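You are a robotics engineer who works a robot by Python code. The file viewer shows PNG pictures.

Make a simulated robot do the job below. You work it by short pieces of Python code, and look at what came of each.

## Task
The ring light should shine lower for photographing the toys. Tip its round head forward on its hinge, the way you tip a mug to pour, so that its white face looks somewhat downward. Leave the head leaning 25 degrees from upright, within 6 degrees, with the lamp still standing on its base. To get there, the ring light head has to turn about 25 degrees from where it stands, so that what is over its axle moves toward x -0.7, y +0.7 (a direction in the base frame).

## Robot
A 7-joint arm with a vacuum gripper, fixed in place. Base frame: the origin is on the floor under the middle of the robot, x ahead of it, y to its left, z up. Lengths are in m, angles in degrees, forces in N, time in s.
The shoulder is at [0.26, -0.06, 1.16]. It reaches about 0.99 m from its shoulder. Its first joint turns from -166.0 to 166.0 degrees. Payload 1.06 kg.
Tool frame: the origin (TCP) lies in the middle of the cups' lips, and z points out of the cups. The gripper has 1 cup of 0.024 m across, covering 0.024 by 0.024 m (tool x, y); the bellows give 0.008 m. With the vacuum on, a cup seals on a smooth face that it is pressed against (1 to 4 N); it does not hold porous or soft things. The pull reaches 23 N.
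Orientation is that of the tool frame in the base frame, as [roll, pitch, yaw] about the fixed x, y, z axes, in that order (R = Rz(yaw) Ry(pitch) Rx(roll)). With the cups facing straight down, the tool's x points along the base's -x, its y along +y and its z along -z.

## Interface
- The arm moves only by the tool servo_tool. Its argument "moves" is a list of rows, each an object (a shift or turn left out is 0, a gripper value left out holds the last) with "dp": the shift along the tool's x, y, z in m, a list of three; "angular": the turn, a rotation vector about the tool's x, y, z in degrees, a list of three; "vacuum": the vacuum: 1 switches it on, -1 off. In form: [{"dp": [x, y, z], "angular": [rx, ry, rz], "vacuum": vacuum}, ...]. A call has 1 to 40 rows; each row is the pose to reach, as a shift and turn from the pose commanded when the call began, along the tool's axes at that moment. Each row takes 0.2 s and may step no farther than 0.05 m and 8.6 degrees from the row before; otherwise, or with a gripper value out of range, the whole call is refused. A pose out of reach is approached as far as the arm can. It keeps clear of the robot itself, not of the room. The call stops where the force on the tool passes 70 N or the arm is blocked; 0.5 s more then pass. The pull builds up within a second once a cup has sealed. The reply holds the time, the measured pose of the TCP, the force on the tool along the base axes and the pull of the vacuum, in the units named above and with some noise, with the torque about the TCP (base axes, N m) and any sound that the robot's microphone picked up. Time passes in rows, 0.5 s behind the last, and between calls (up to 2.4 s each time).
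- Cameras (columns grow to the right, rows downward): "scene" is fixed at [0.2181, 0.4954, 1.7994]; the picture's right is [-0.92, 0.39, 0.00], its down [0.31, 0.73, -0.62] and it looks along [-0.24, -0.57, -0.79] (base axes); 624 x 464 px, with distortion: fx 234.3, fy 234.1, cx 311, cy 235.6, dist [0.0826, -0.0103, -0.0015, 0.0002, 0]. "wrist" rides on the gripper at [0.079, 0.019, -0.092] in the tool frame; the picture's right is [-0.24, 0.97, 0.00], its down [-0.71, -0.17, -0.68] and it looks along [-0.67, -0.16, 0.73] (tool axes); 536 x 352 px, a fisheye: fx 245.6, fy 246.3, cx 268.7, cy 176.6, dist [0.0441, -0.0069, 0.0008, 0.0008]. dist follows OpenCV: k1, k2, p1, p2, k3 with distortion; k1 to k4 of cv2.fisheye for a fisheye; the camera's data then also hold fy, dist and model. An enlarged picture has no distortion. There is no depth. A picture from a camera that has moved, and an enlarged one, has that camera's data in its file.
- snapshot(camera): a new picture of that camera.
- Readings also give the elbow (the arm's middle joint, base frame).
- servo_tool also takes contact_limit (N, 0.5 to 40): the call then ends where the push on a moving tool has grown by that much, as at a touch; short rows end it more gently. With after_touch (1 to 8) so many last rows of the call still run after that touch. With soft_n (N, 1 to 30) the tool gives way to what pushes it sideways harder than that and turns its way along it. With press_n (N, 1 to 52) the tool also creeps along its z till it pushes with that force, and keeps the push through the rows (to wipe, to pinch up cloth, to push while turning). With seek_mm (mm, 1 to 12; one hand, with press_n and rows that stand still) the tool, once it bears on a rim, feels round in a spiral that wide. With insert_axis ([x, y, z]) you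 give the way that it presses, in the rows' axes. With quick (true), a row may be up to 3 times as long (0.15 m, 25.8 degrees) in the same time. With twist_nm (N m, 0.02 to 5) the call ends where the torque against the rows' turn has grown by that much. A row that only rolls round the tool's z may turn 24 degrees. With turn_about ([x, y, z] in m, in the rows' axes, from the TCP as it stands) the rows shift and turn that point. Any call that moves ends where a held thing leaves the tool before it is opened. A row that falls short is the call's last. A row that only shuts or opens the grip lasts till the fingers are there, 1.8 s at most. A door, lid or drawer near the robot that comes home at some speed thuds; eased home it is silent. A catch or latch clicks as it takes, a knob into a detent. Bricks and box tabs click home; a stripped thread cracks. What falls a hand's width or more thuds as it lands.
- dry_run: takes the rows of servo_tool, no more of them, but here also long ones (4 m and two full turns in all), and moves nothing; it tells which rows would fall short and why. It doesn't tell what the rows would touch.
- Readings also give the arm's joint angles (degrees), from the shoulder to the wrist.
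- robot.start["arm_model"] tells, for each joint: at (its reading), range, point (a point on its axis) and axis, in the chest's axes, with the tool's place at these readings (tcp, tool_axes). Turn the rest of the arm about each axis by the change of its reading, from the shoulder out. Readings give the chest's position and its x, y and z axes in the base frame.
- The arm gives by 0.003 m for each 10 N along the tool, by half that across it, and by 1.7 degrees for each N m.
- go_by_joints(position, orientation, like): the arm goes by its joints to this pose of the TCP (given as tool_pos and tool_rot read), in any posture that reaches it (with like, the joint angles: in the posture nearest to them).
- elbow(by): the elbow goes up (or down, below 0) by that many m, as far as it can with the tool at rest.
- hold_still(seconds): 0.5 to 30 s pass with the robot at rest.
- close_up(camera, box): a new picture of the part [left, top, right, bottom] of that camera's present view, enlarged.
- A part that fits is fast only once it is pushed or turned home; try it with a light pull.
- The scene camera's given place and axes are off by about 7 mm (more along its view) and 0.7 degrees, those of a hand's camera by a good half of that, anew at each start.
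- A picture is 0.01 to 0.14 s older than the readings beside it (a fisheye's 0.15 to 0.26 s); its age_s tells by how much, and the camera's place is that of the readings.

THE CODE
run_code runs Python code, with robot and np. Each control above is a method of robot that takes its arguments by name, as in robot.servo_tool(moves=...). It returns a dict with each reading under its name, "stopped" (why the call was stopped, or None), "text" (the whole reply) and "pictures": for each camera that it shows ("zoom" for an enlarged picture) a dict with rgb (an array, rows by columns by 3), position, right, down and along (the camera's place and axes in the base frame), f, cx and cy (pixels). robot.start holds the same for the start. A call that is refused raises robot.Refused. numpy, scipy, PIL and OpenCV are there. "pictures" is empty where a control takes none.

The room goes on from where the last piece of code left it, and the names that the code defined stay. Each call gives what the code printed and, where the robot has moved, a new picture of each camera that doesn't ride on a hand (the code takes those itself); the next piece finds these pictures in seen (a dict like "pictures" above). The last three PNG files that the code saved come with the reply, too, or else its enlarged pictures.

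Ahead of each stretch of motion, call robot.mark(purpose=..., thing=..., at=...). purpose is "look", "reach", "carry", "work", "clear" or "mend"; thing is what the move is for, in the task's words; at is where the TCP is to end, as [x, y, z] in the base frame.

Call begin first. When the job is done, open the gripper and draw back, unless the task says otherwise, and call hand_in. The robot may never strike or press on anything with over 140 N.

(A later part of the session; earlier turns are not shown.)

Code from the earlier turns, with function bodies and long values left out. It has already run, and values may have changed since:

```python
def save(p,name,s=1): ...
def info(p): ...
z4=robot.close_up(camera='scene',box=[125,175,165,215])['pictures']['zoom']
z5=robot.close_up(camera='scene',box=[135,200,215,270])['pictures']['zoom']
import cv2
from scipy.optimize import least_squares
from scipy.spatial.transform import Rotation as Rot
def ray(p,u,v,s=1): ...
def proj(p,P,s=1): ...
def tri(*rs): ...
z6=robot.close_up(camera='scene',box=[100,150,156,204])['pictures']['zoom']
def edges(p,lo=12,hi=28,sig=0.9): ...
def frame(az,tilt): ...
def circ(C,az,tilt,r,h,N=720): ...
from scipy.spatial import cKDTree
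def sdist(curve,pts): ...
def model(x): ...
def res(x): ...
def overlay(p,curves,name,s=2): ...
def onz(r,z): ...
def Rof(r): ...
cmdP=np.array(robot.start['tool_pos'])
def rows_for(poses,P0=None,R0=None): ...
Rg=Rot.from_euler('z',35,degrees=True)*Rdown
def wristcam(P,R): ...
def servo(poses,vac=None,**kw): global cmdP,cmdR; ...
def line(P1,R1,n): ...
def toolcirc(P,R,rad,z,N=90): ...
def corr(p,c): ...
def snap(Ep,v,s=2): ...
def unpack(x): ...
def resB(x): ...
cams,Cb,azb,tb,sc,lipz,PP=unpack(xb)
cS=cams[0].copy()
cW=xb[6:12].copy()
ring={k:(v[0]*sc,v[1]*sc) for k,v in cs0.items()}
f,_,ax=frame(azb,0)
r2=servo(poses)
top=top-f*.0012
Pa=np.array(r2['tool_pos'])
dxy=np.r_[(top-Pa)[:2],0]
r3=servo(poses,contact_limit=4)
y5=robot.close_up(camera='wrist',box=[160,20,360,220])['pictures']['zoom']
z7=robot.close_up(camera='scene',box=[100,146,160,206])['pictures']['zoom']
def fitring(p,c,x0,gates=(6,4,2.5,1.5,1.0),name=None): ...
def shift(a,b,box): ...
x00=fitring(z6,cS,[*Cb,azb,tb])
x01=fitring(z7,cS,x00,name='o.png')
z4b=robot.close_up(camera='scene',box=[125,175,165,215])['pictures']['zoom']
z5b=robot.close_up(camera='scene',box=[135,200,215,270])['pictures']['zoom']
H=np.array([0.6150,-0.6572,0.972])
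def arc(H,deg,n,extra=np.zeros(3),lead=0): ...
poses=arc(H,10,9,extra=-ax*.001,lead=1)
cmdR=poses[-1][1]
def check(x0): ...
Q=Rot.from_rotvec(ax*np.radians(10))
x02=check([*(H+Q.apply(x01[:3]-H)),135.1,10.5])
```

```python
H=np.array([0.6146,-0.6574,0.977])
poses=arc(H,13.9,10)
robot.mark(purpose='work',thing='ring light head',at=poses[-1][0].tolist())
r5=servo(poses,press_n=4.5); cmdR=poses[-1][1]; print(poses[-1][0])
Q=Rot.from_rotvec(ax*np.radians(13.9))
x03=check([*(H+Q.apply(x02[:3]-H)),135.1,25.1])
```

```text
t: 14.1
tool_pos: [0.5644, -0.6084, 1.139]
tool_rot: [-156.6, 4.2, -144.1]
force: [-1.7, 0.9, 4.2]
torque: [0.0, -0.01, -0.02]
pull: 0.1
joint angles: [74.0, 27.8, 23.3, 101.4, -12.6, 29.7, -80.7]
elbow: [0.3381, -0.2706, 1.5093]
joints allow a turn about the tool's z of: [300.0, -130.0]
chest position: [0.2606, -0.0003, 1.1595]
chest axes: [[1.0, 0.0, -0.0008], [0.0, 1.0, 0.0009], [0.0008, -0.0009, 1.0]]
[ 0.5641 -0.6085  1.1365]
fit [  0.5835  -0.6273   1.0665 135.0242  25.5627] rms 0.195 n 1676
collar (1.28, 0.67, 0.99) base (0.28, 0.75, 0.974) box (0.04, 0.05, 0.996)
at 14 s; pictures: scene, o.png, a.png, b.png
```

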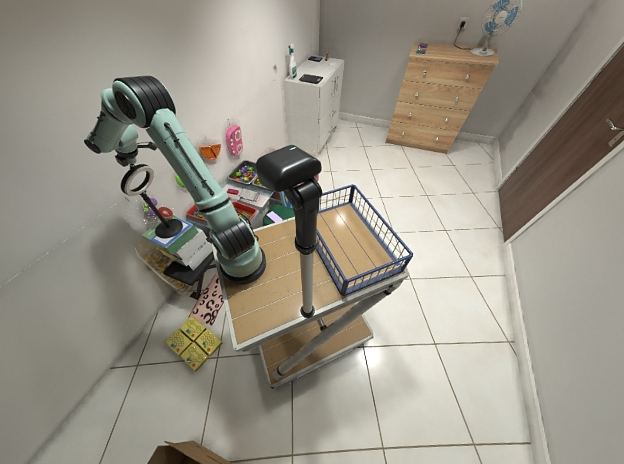

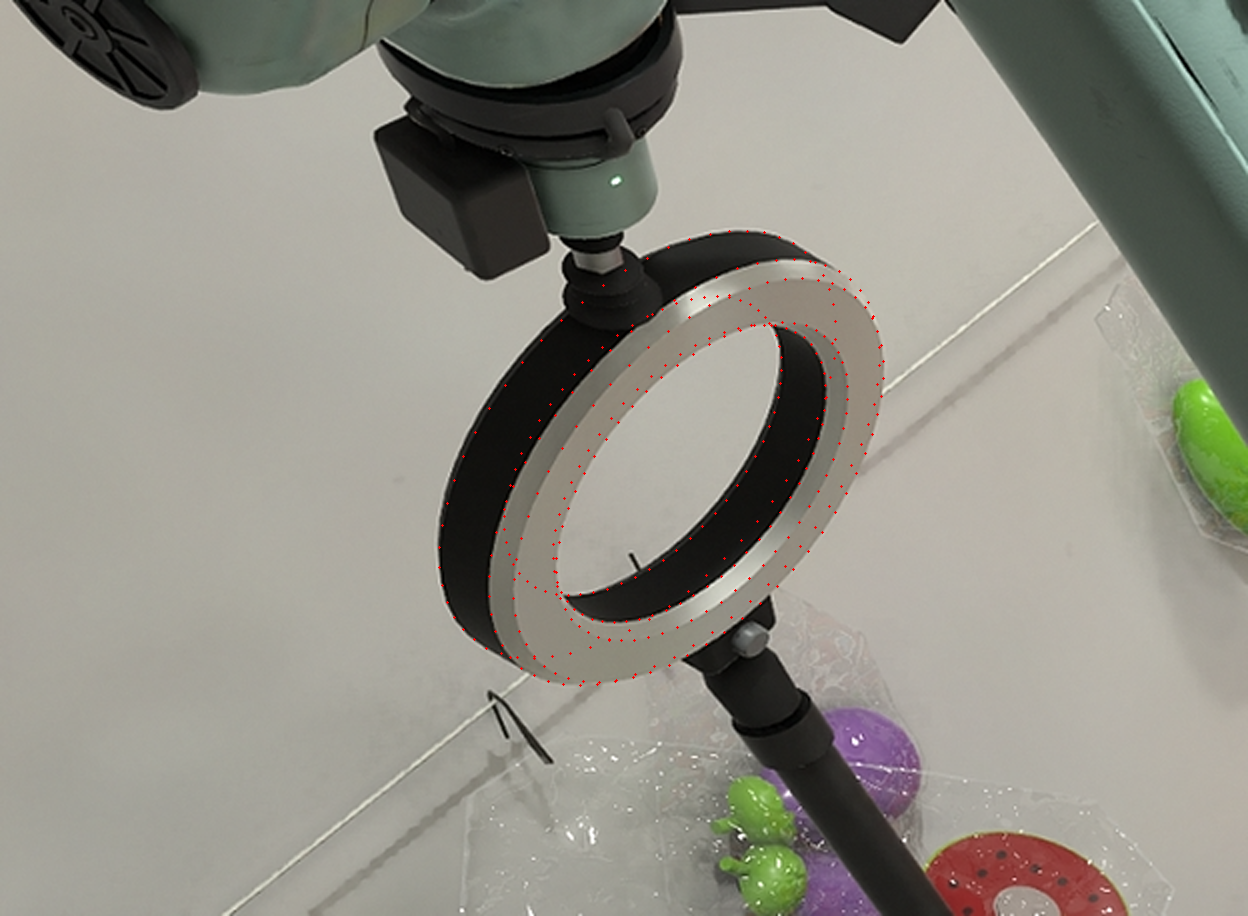

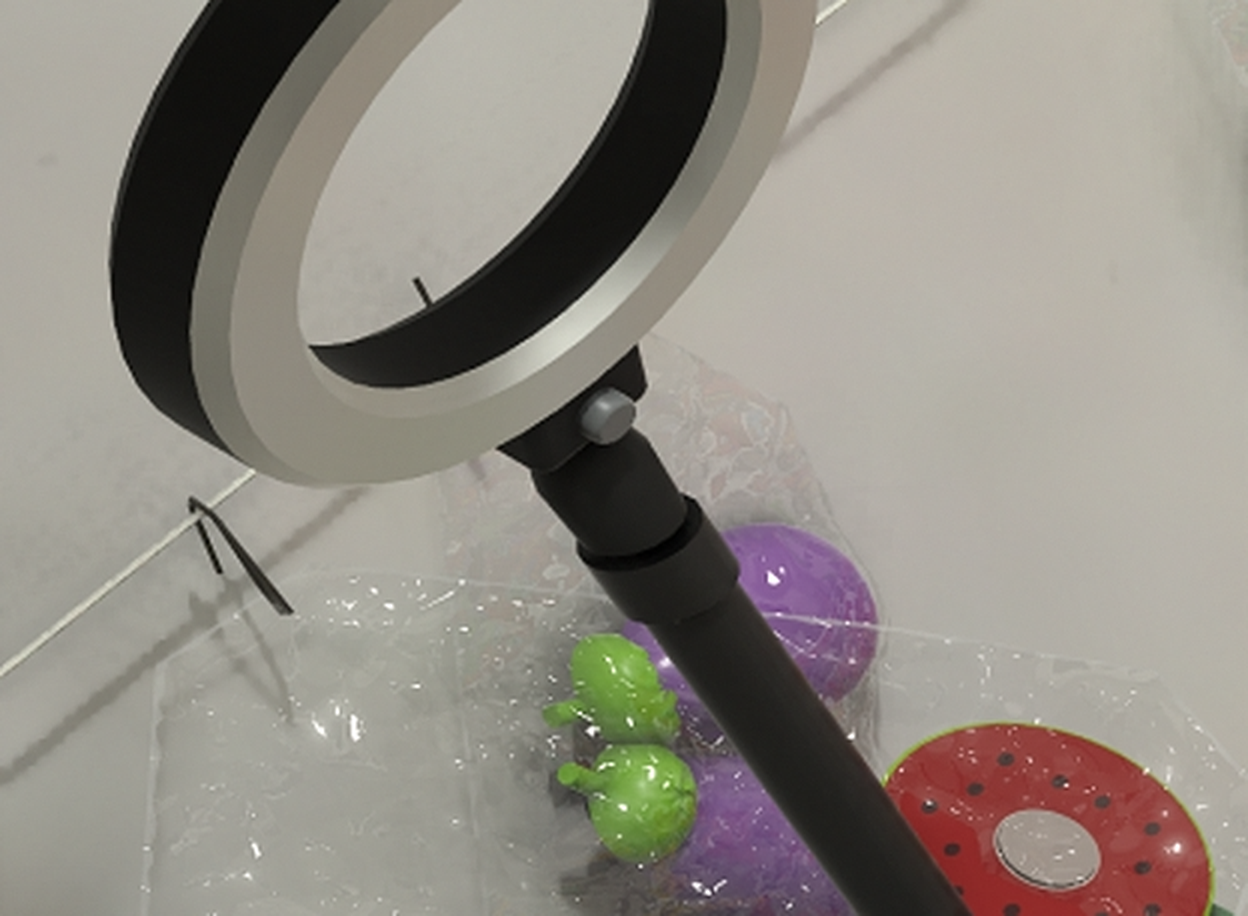

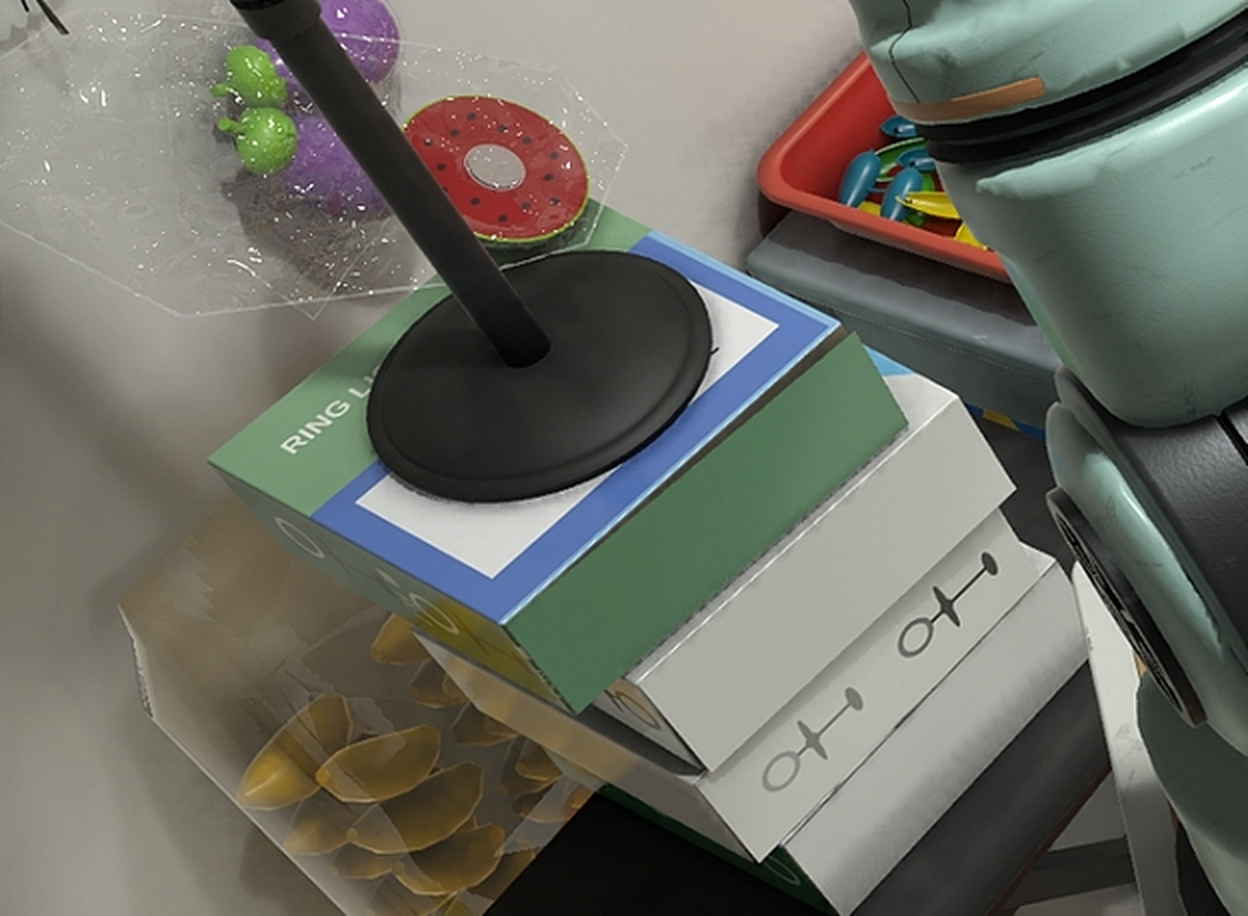

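```python
poses=[(cmdP+cmdR.apply([0,0,-d]),cmdR) for d in (.004,.011,.025,.05,.08,.105,.12)]
t_=robot.dry_run(moves=rows_for(poses))['text']; print(t_); assert 'every row is in reach' in t_
robot.mark(purpose='clear',thing='ring light head',at=poses[-1][0].tolist())
r6=servo(poses)
x04=check(x03)
print('tilt from centre travel',np.degrees(np.arcsin(((x04[:3]-x00[:3])@f)/(x00[2]-0.978))))
w3=robot.snapshot(camera='wrist')['pictures']['wrist']
overlay(corr(w3,cW),[circ(x04[:3],x04[3],x04[4],*ring[k],N=60) for k in ('mo','bo')],'a.png')
```

```text
every row is in reach
t: 15.9
tool_pos: [0.5314, -0.5764, 1.2453]
tool_rot: [-156.7, 4.3, -144.1]
force: [0.1, -1.2, 0.0]
torque: [-0.04, -0.01, -0.01]
pull: 0.0
joint angles: [79.9, 16.5, 27.6, 99.9, -4.9, 42.1, -86.9]
elbow: [0.306, -0.2056, 1.5494]
joints allow a turn about the tool's z of: [300.0, -130.0]
chest position: [0.2607, -0.0005, 1.1594]
chest axes: [[1.0, 0.0, -0.0009], [0.0, 1.0, 0.001], [0.0009, -0.001, 1.0]]
fit [  0.5831  -0.6269   1.0673 135.0213  25.8366] rms 0.197 n 1654
collar (0.11, -0.84, 0.99) base (-0.04, -0.17, 0.982) box (-0.05, -0.05, 0.998)
tilt from centre travel 25.082106290296053
at 16 s; pictures: scene, o.png, b.png, a.png
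```

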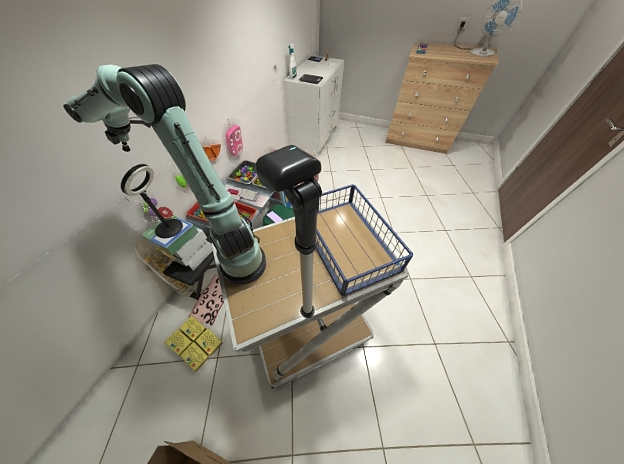

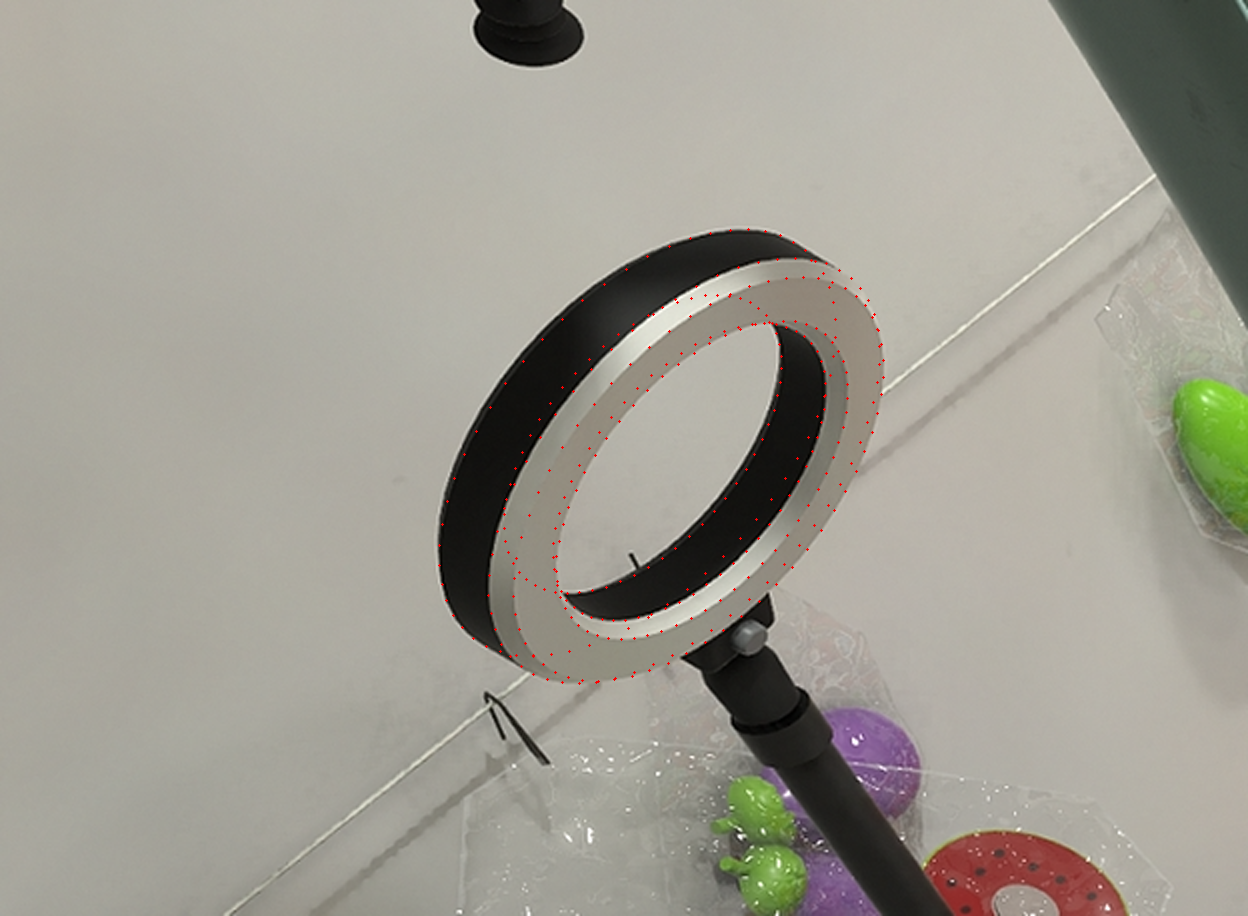

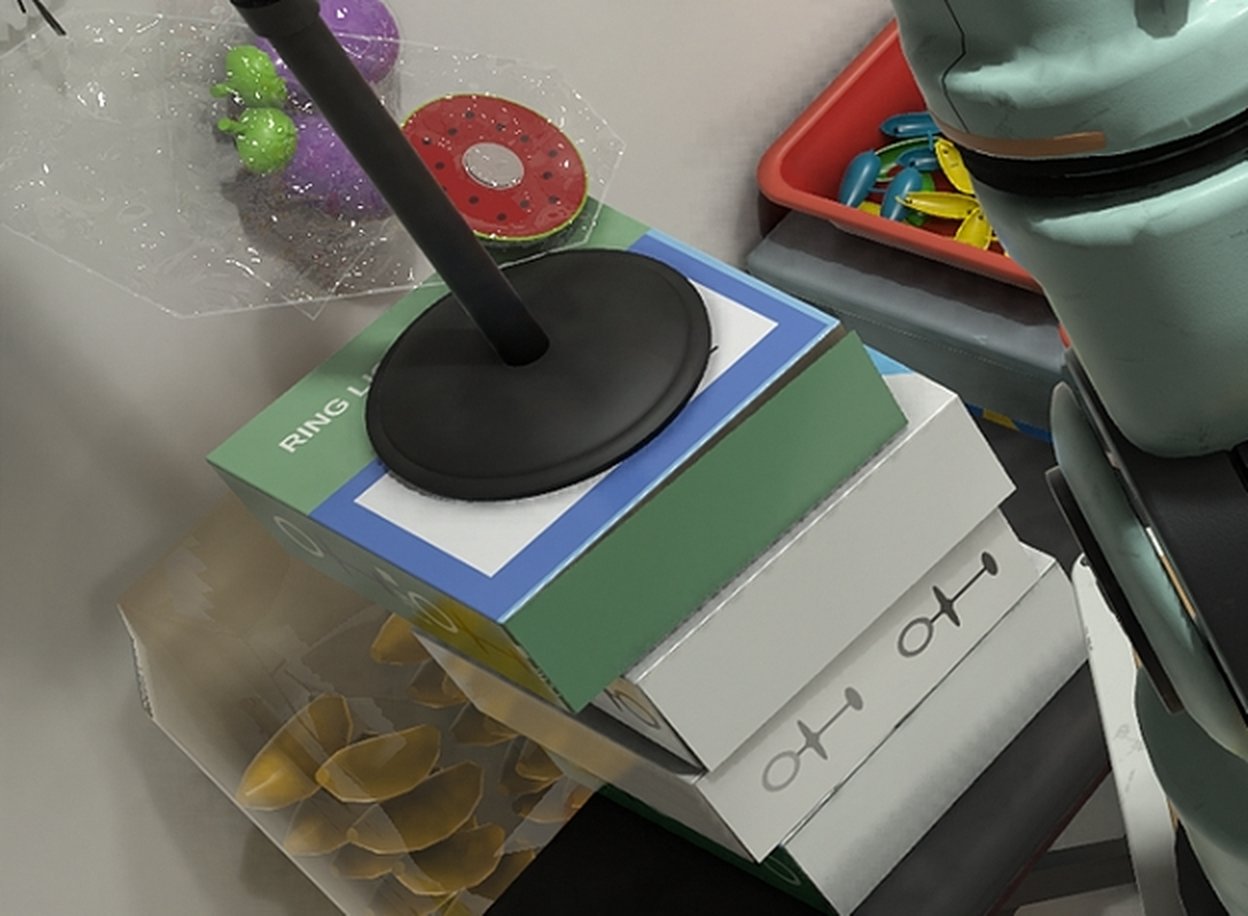

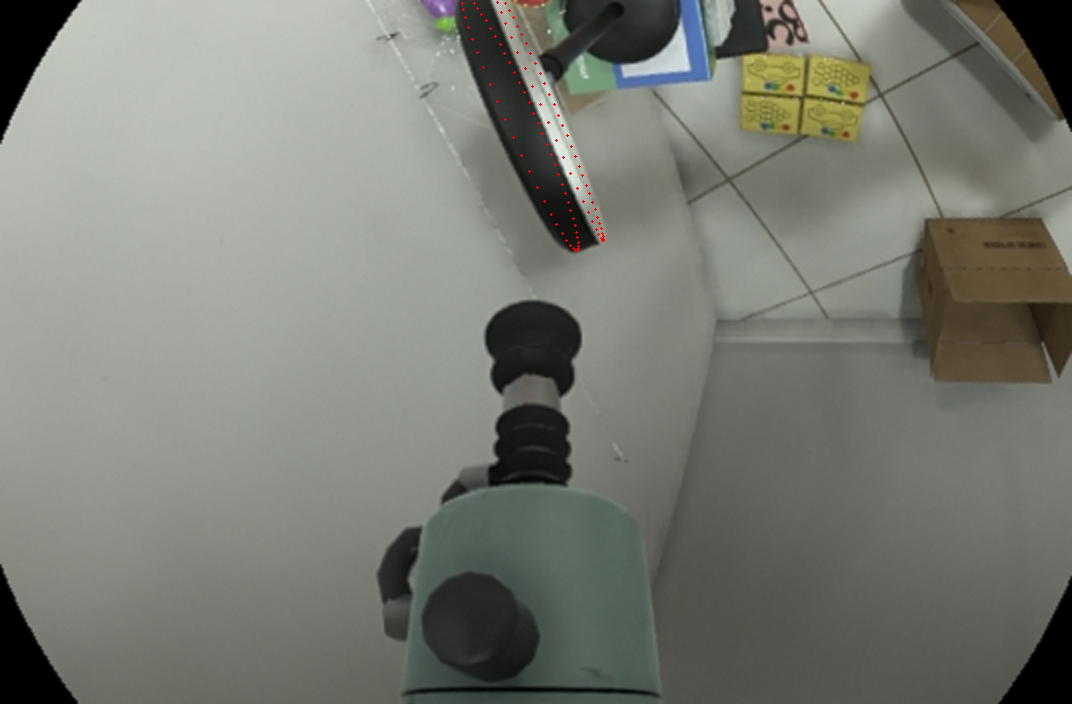

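```python
rr=robot.close_up(camera='scene',box=[102,148,166,212]); print(rr.get('t'))
x05=fitring(rr['pictures']['zoom'],cS,x04)
a=robot.close_up(camera='scene',box=[125,175,165,215])['pictures']['zoom']
print('melon px',shift(z4,a,(480,385,580,445)),'clip px',shift(z4,a,(95,238,155,310)),'mm per px ~0.55')
save(robot.close_up(camera='scene',box=[90,140,230,280])['pictures']['zoom'],'fin.png',2)
```

```text
None
fit [  0.5831  -0.6269   1.0673 135.0242  25.837 ] rms 0.191 n 1640
melon px (-7.11, 2.89, 0.872) clip px (-7.88, 5.86, 0.742) mm per px ~0.55
at 16 s; pictures: fin.png
```

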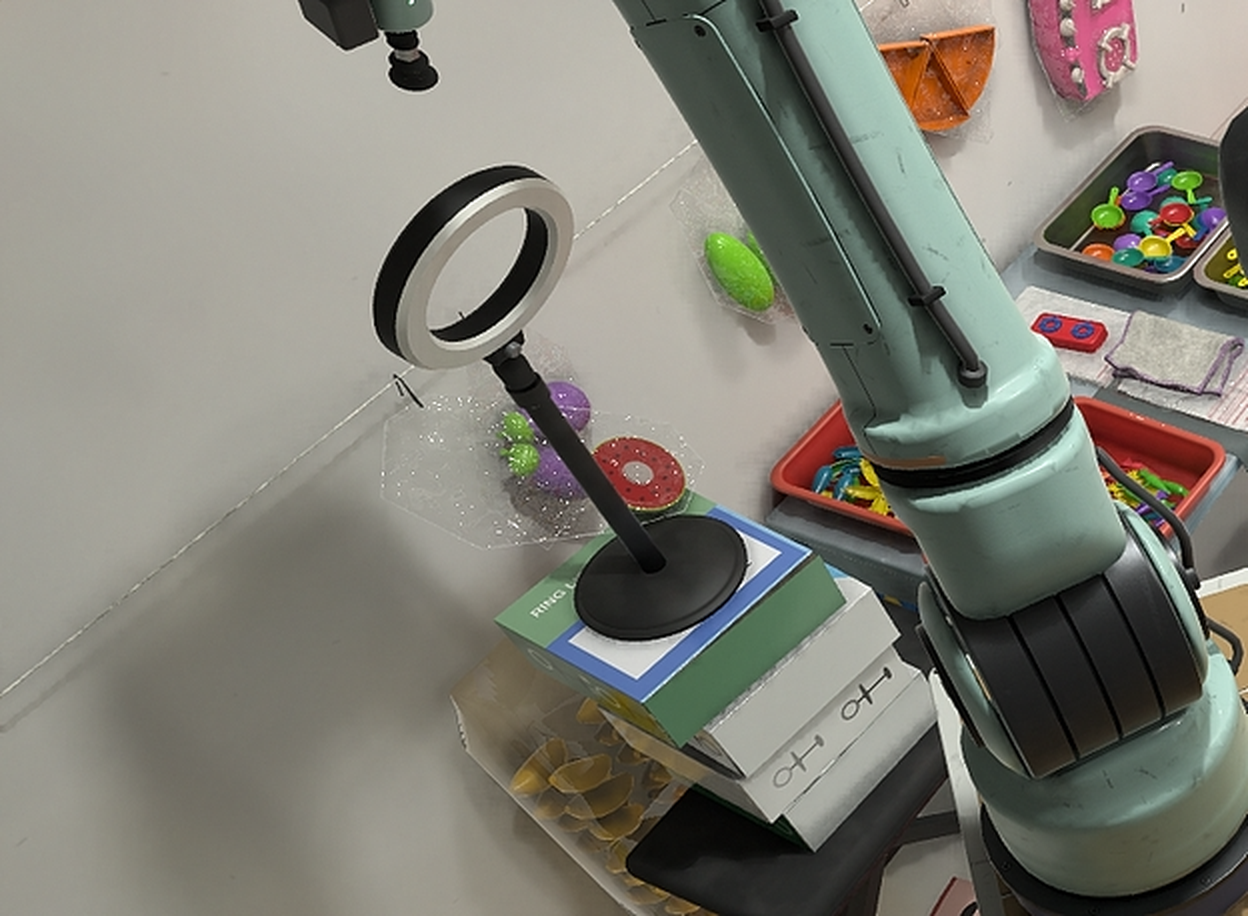

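Request:
hand_in()

```text
Handed in.
```

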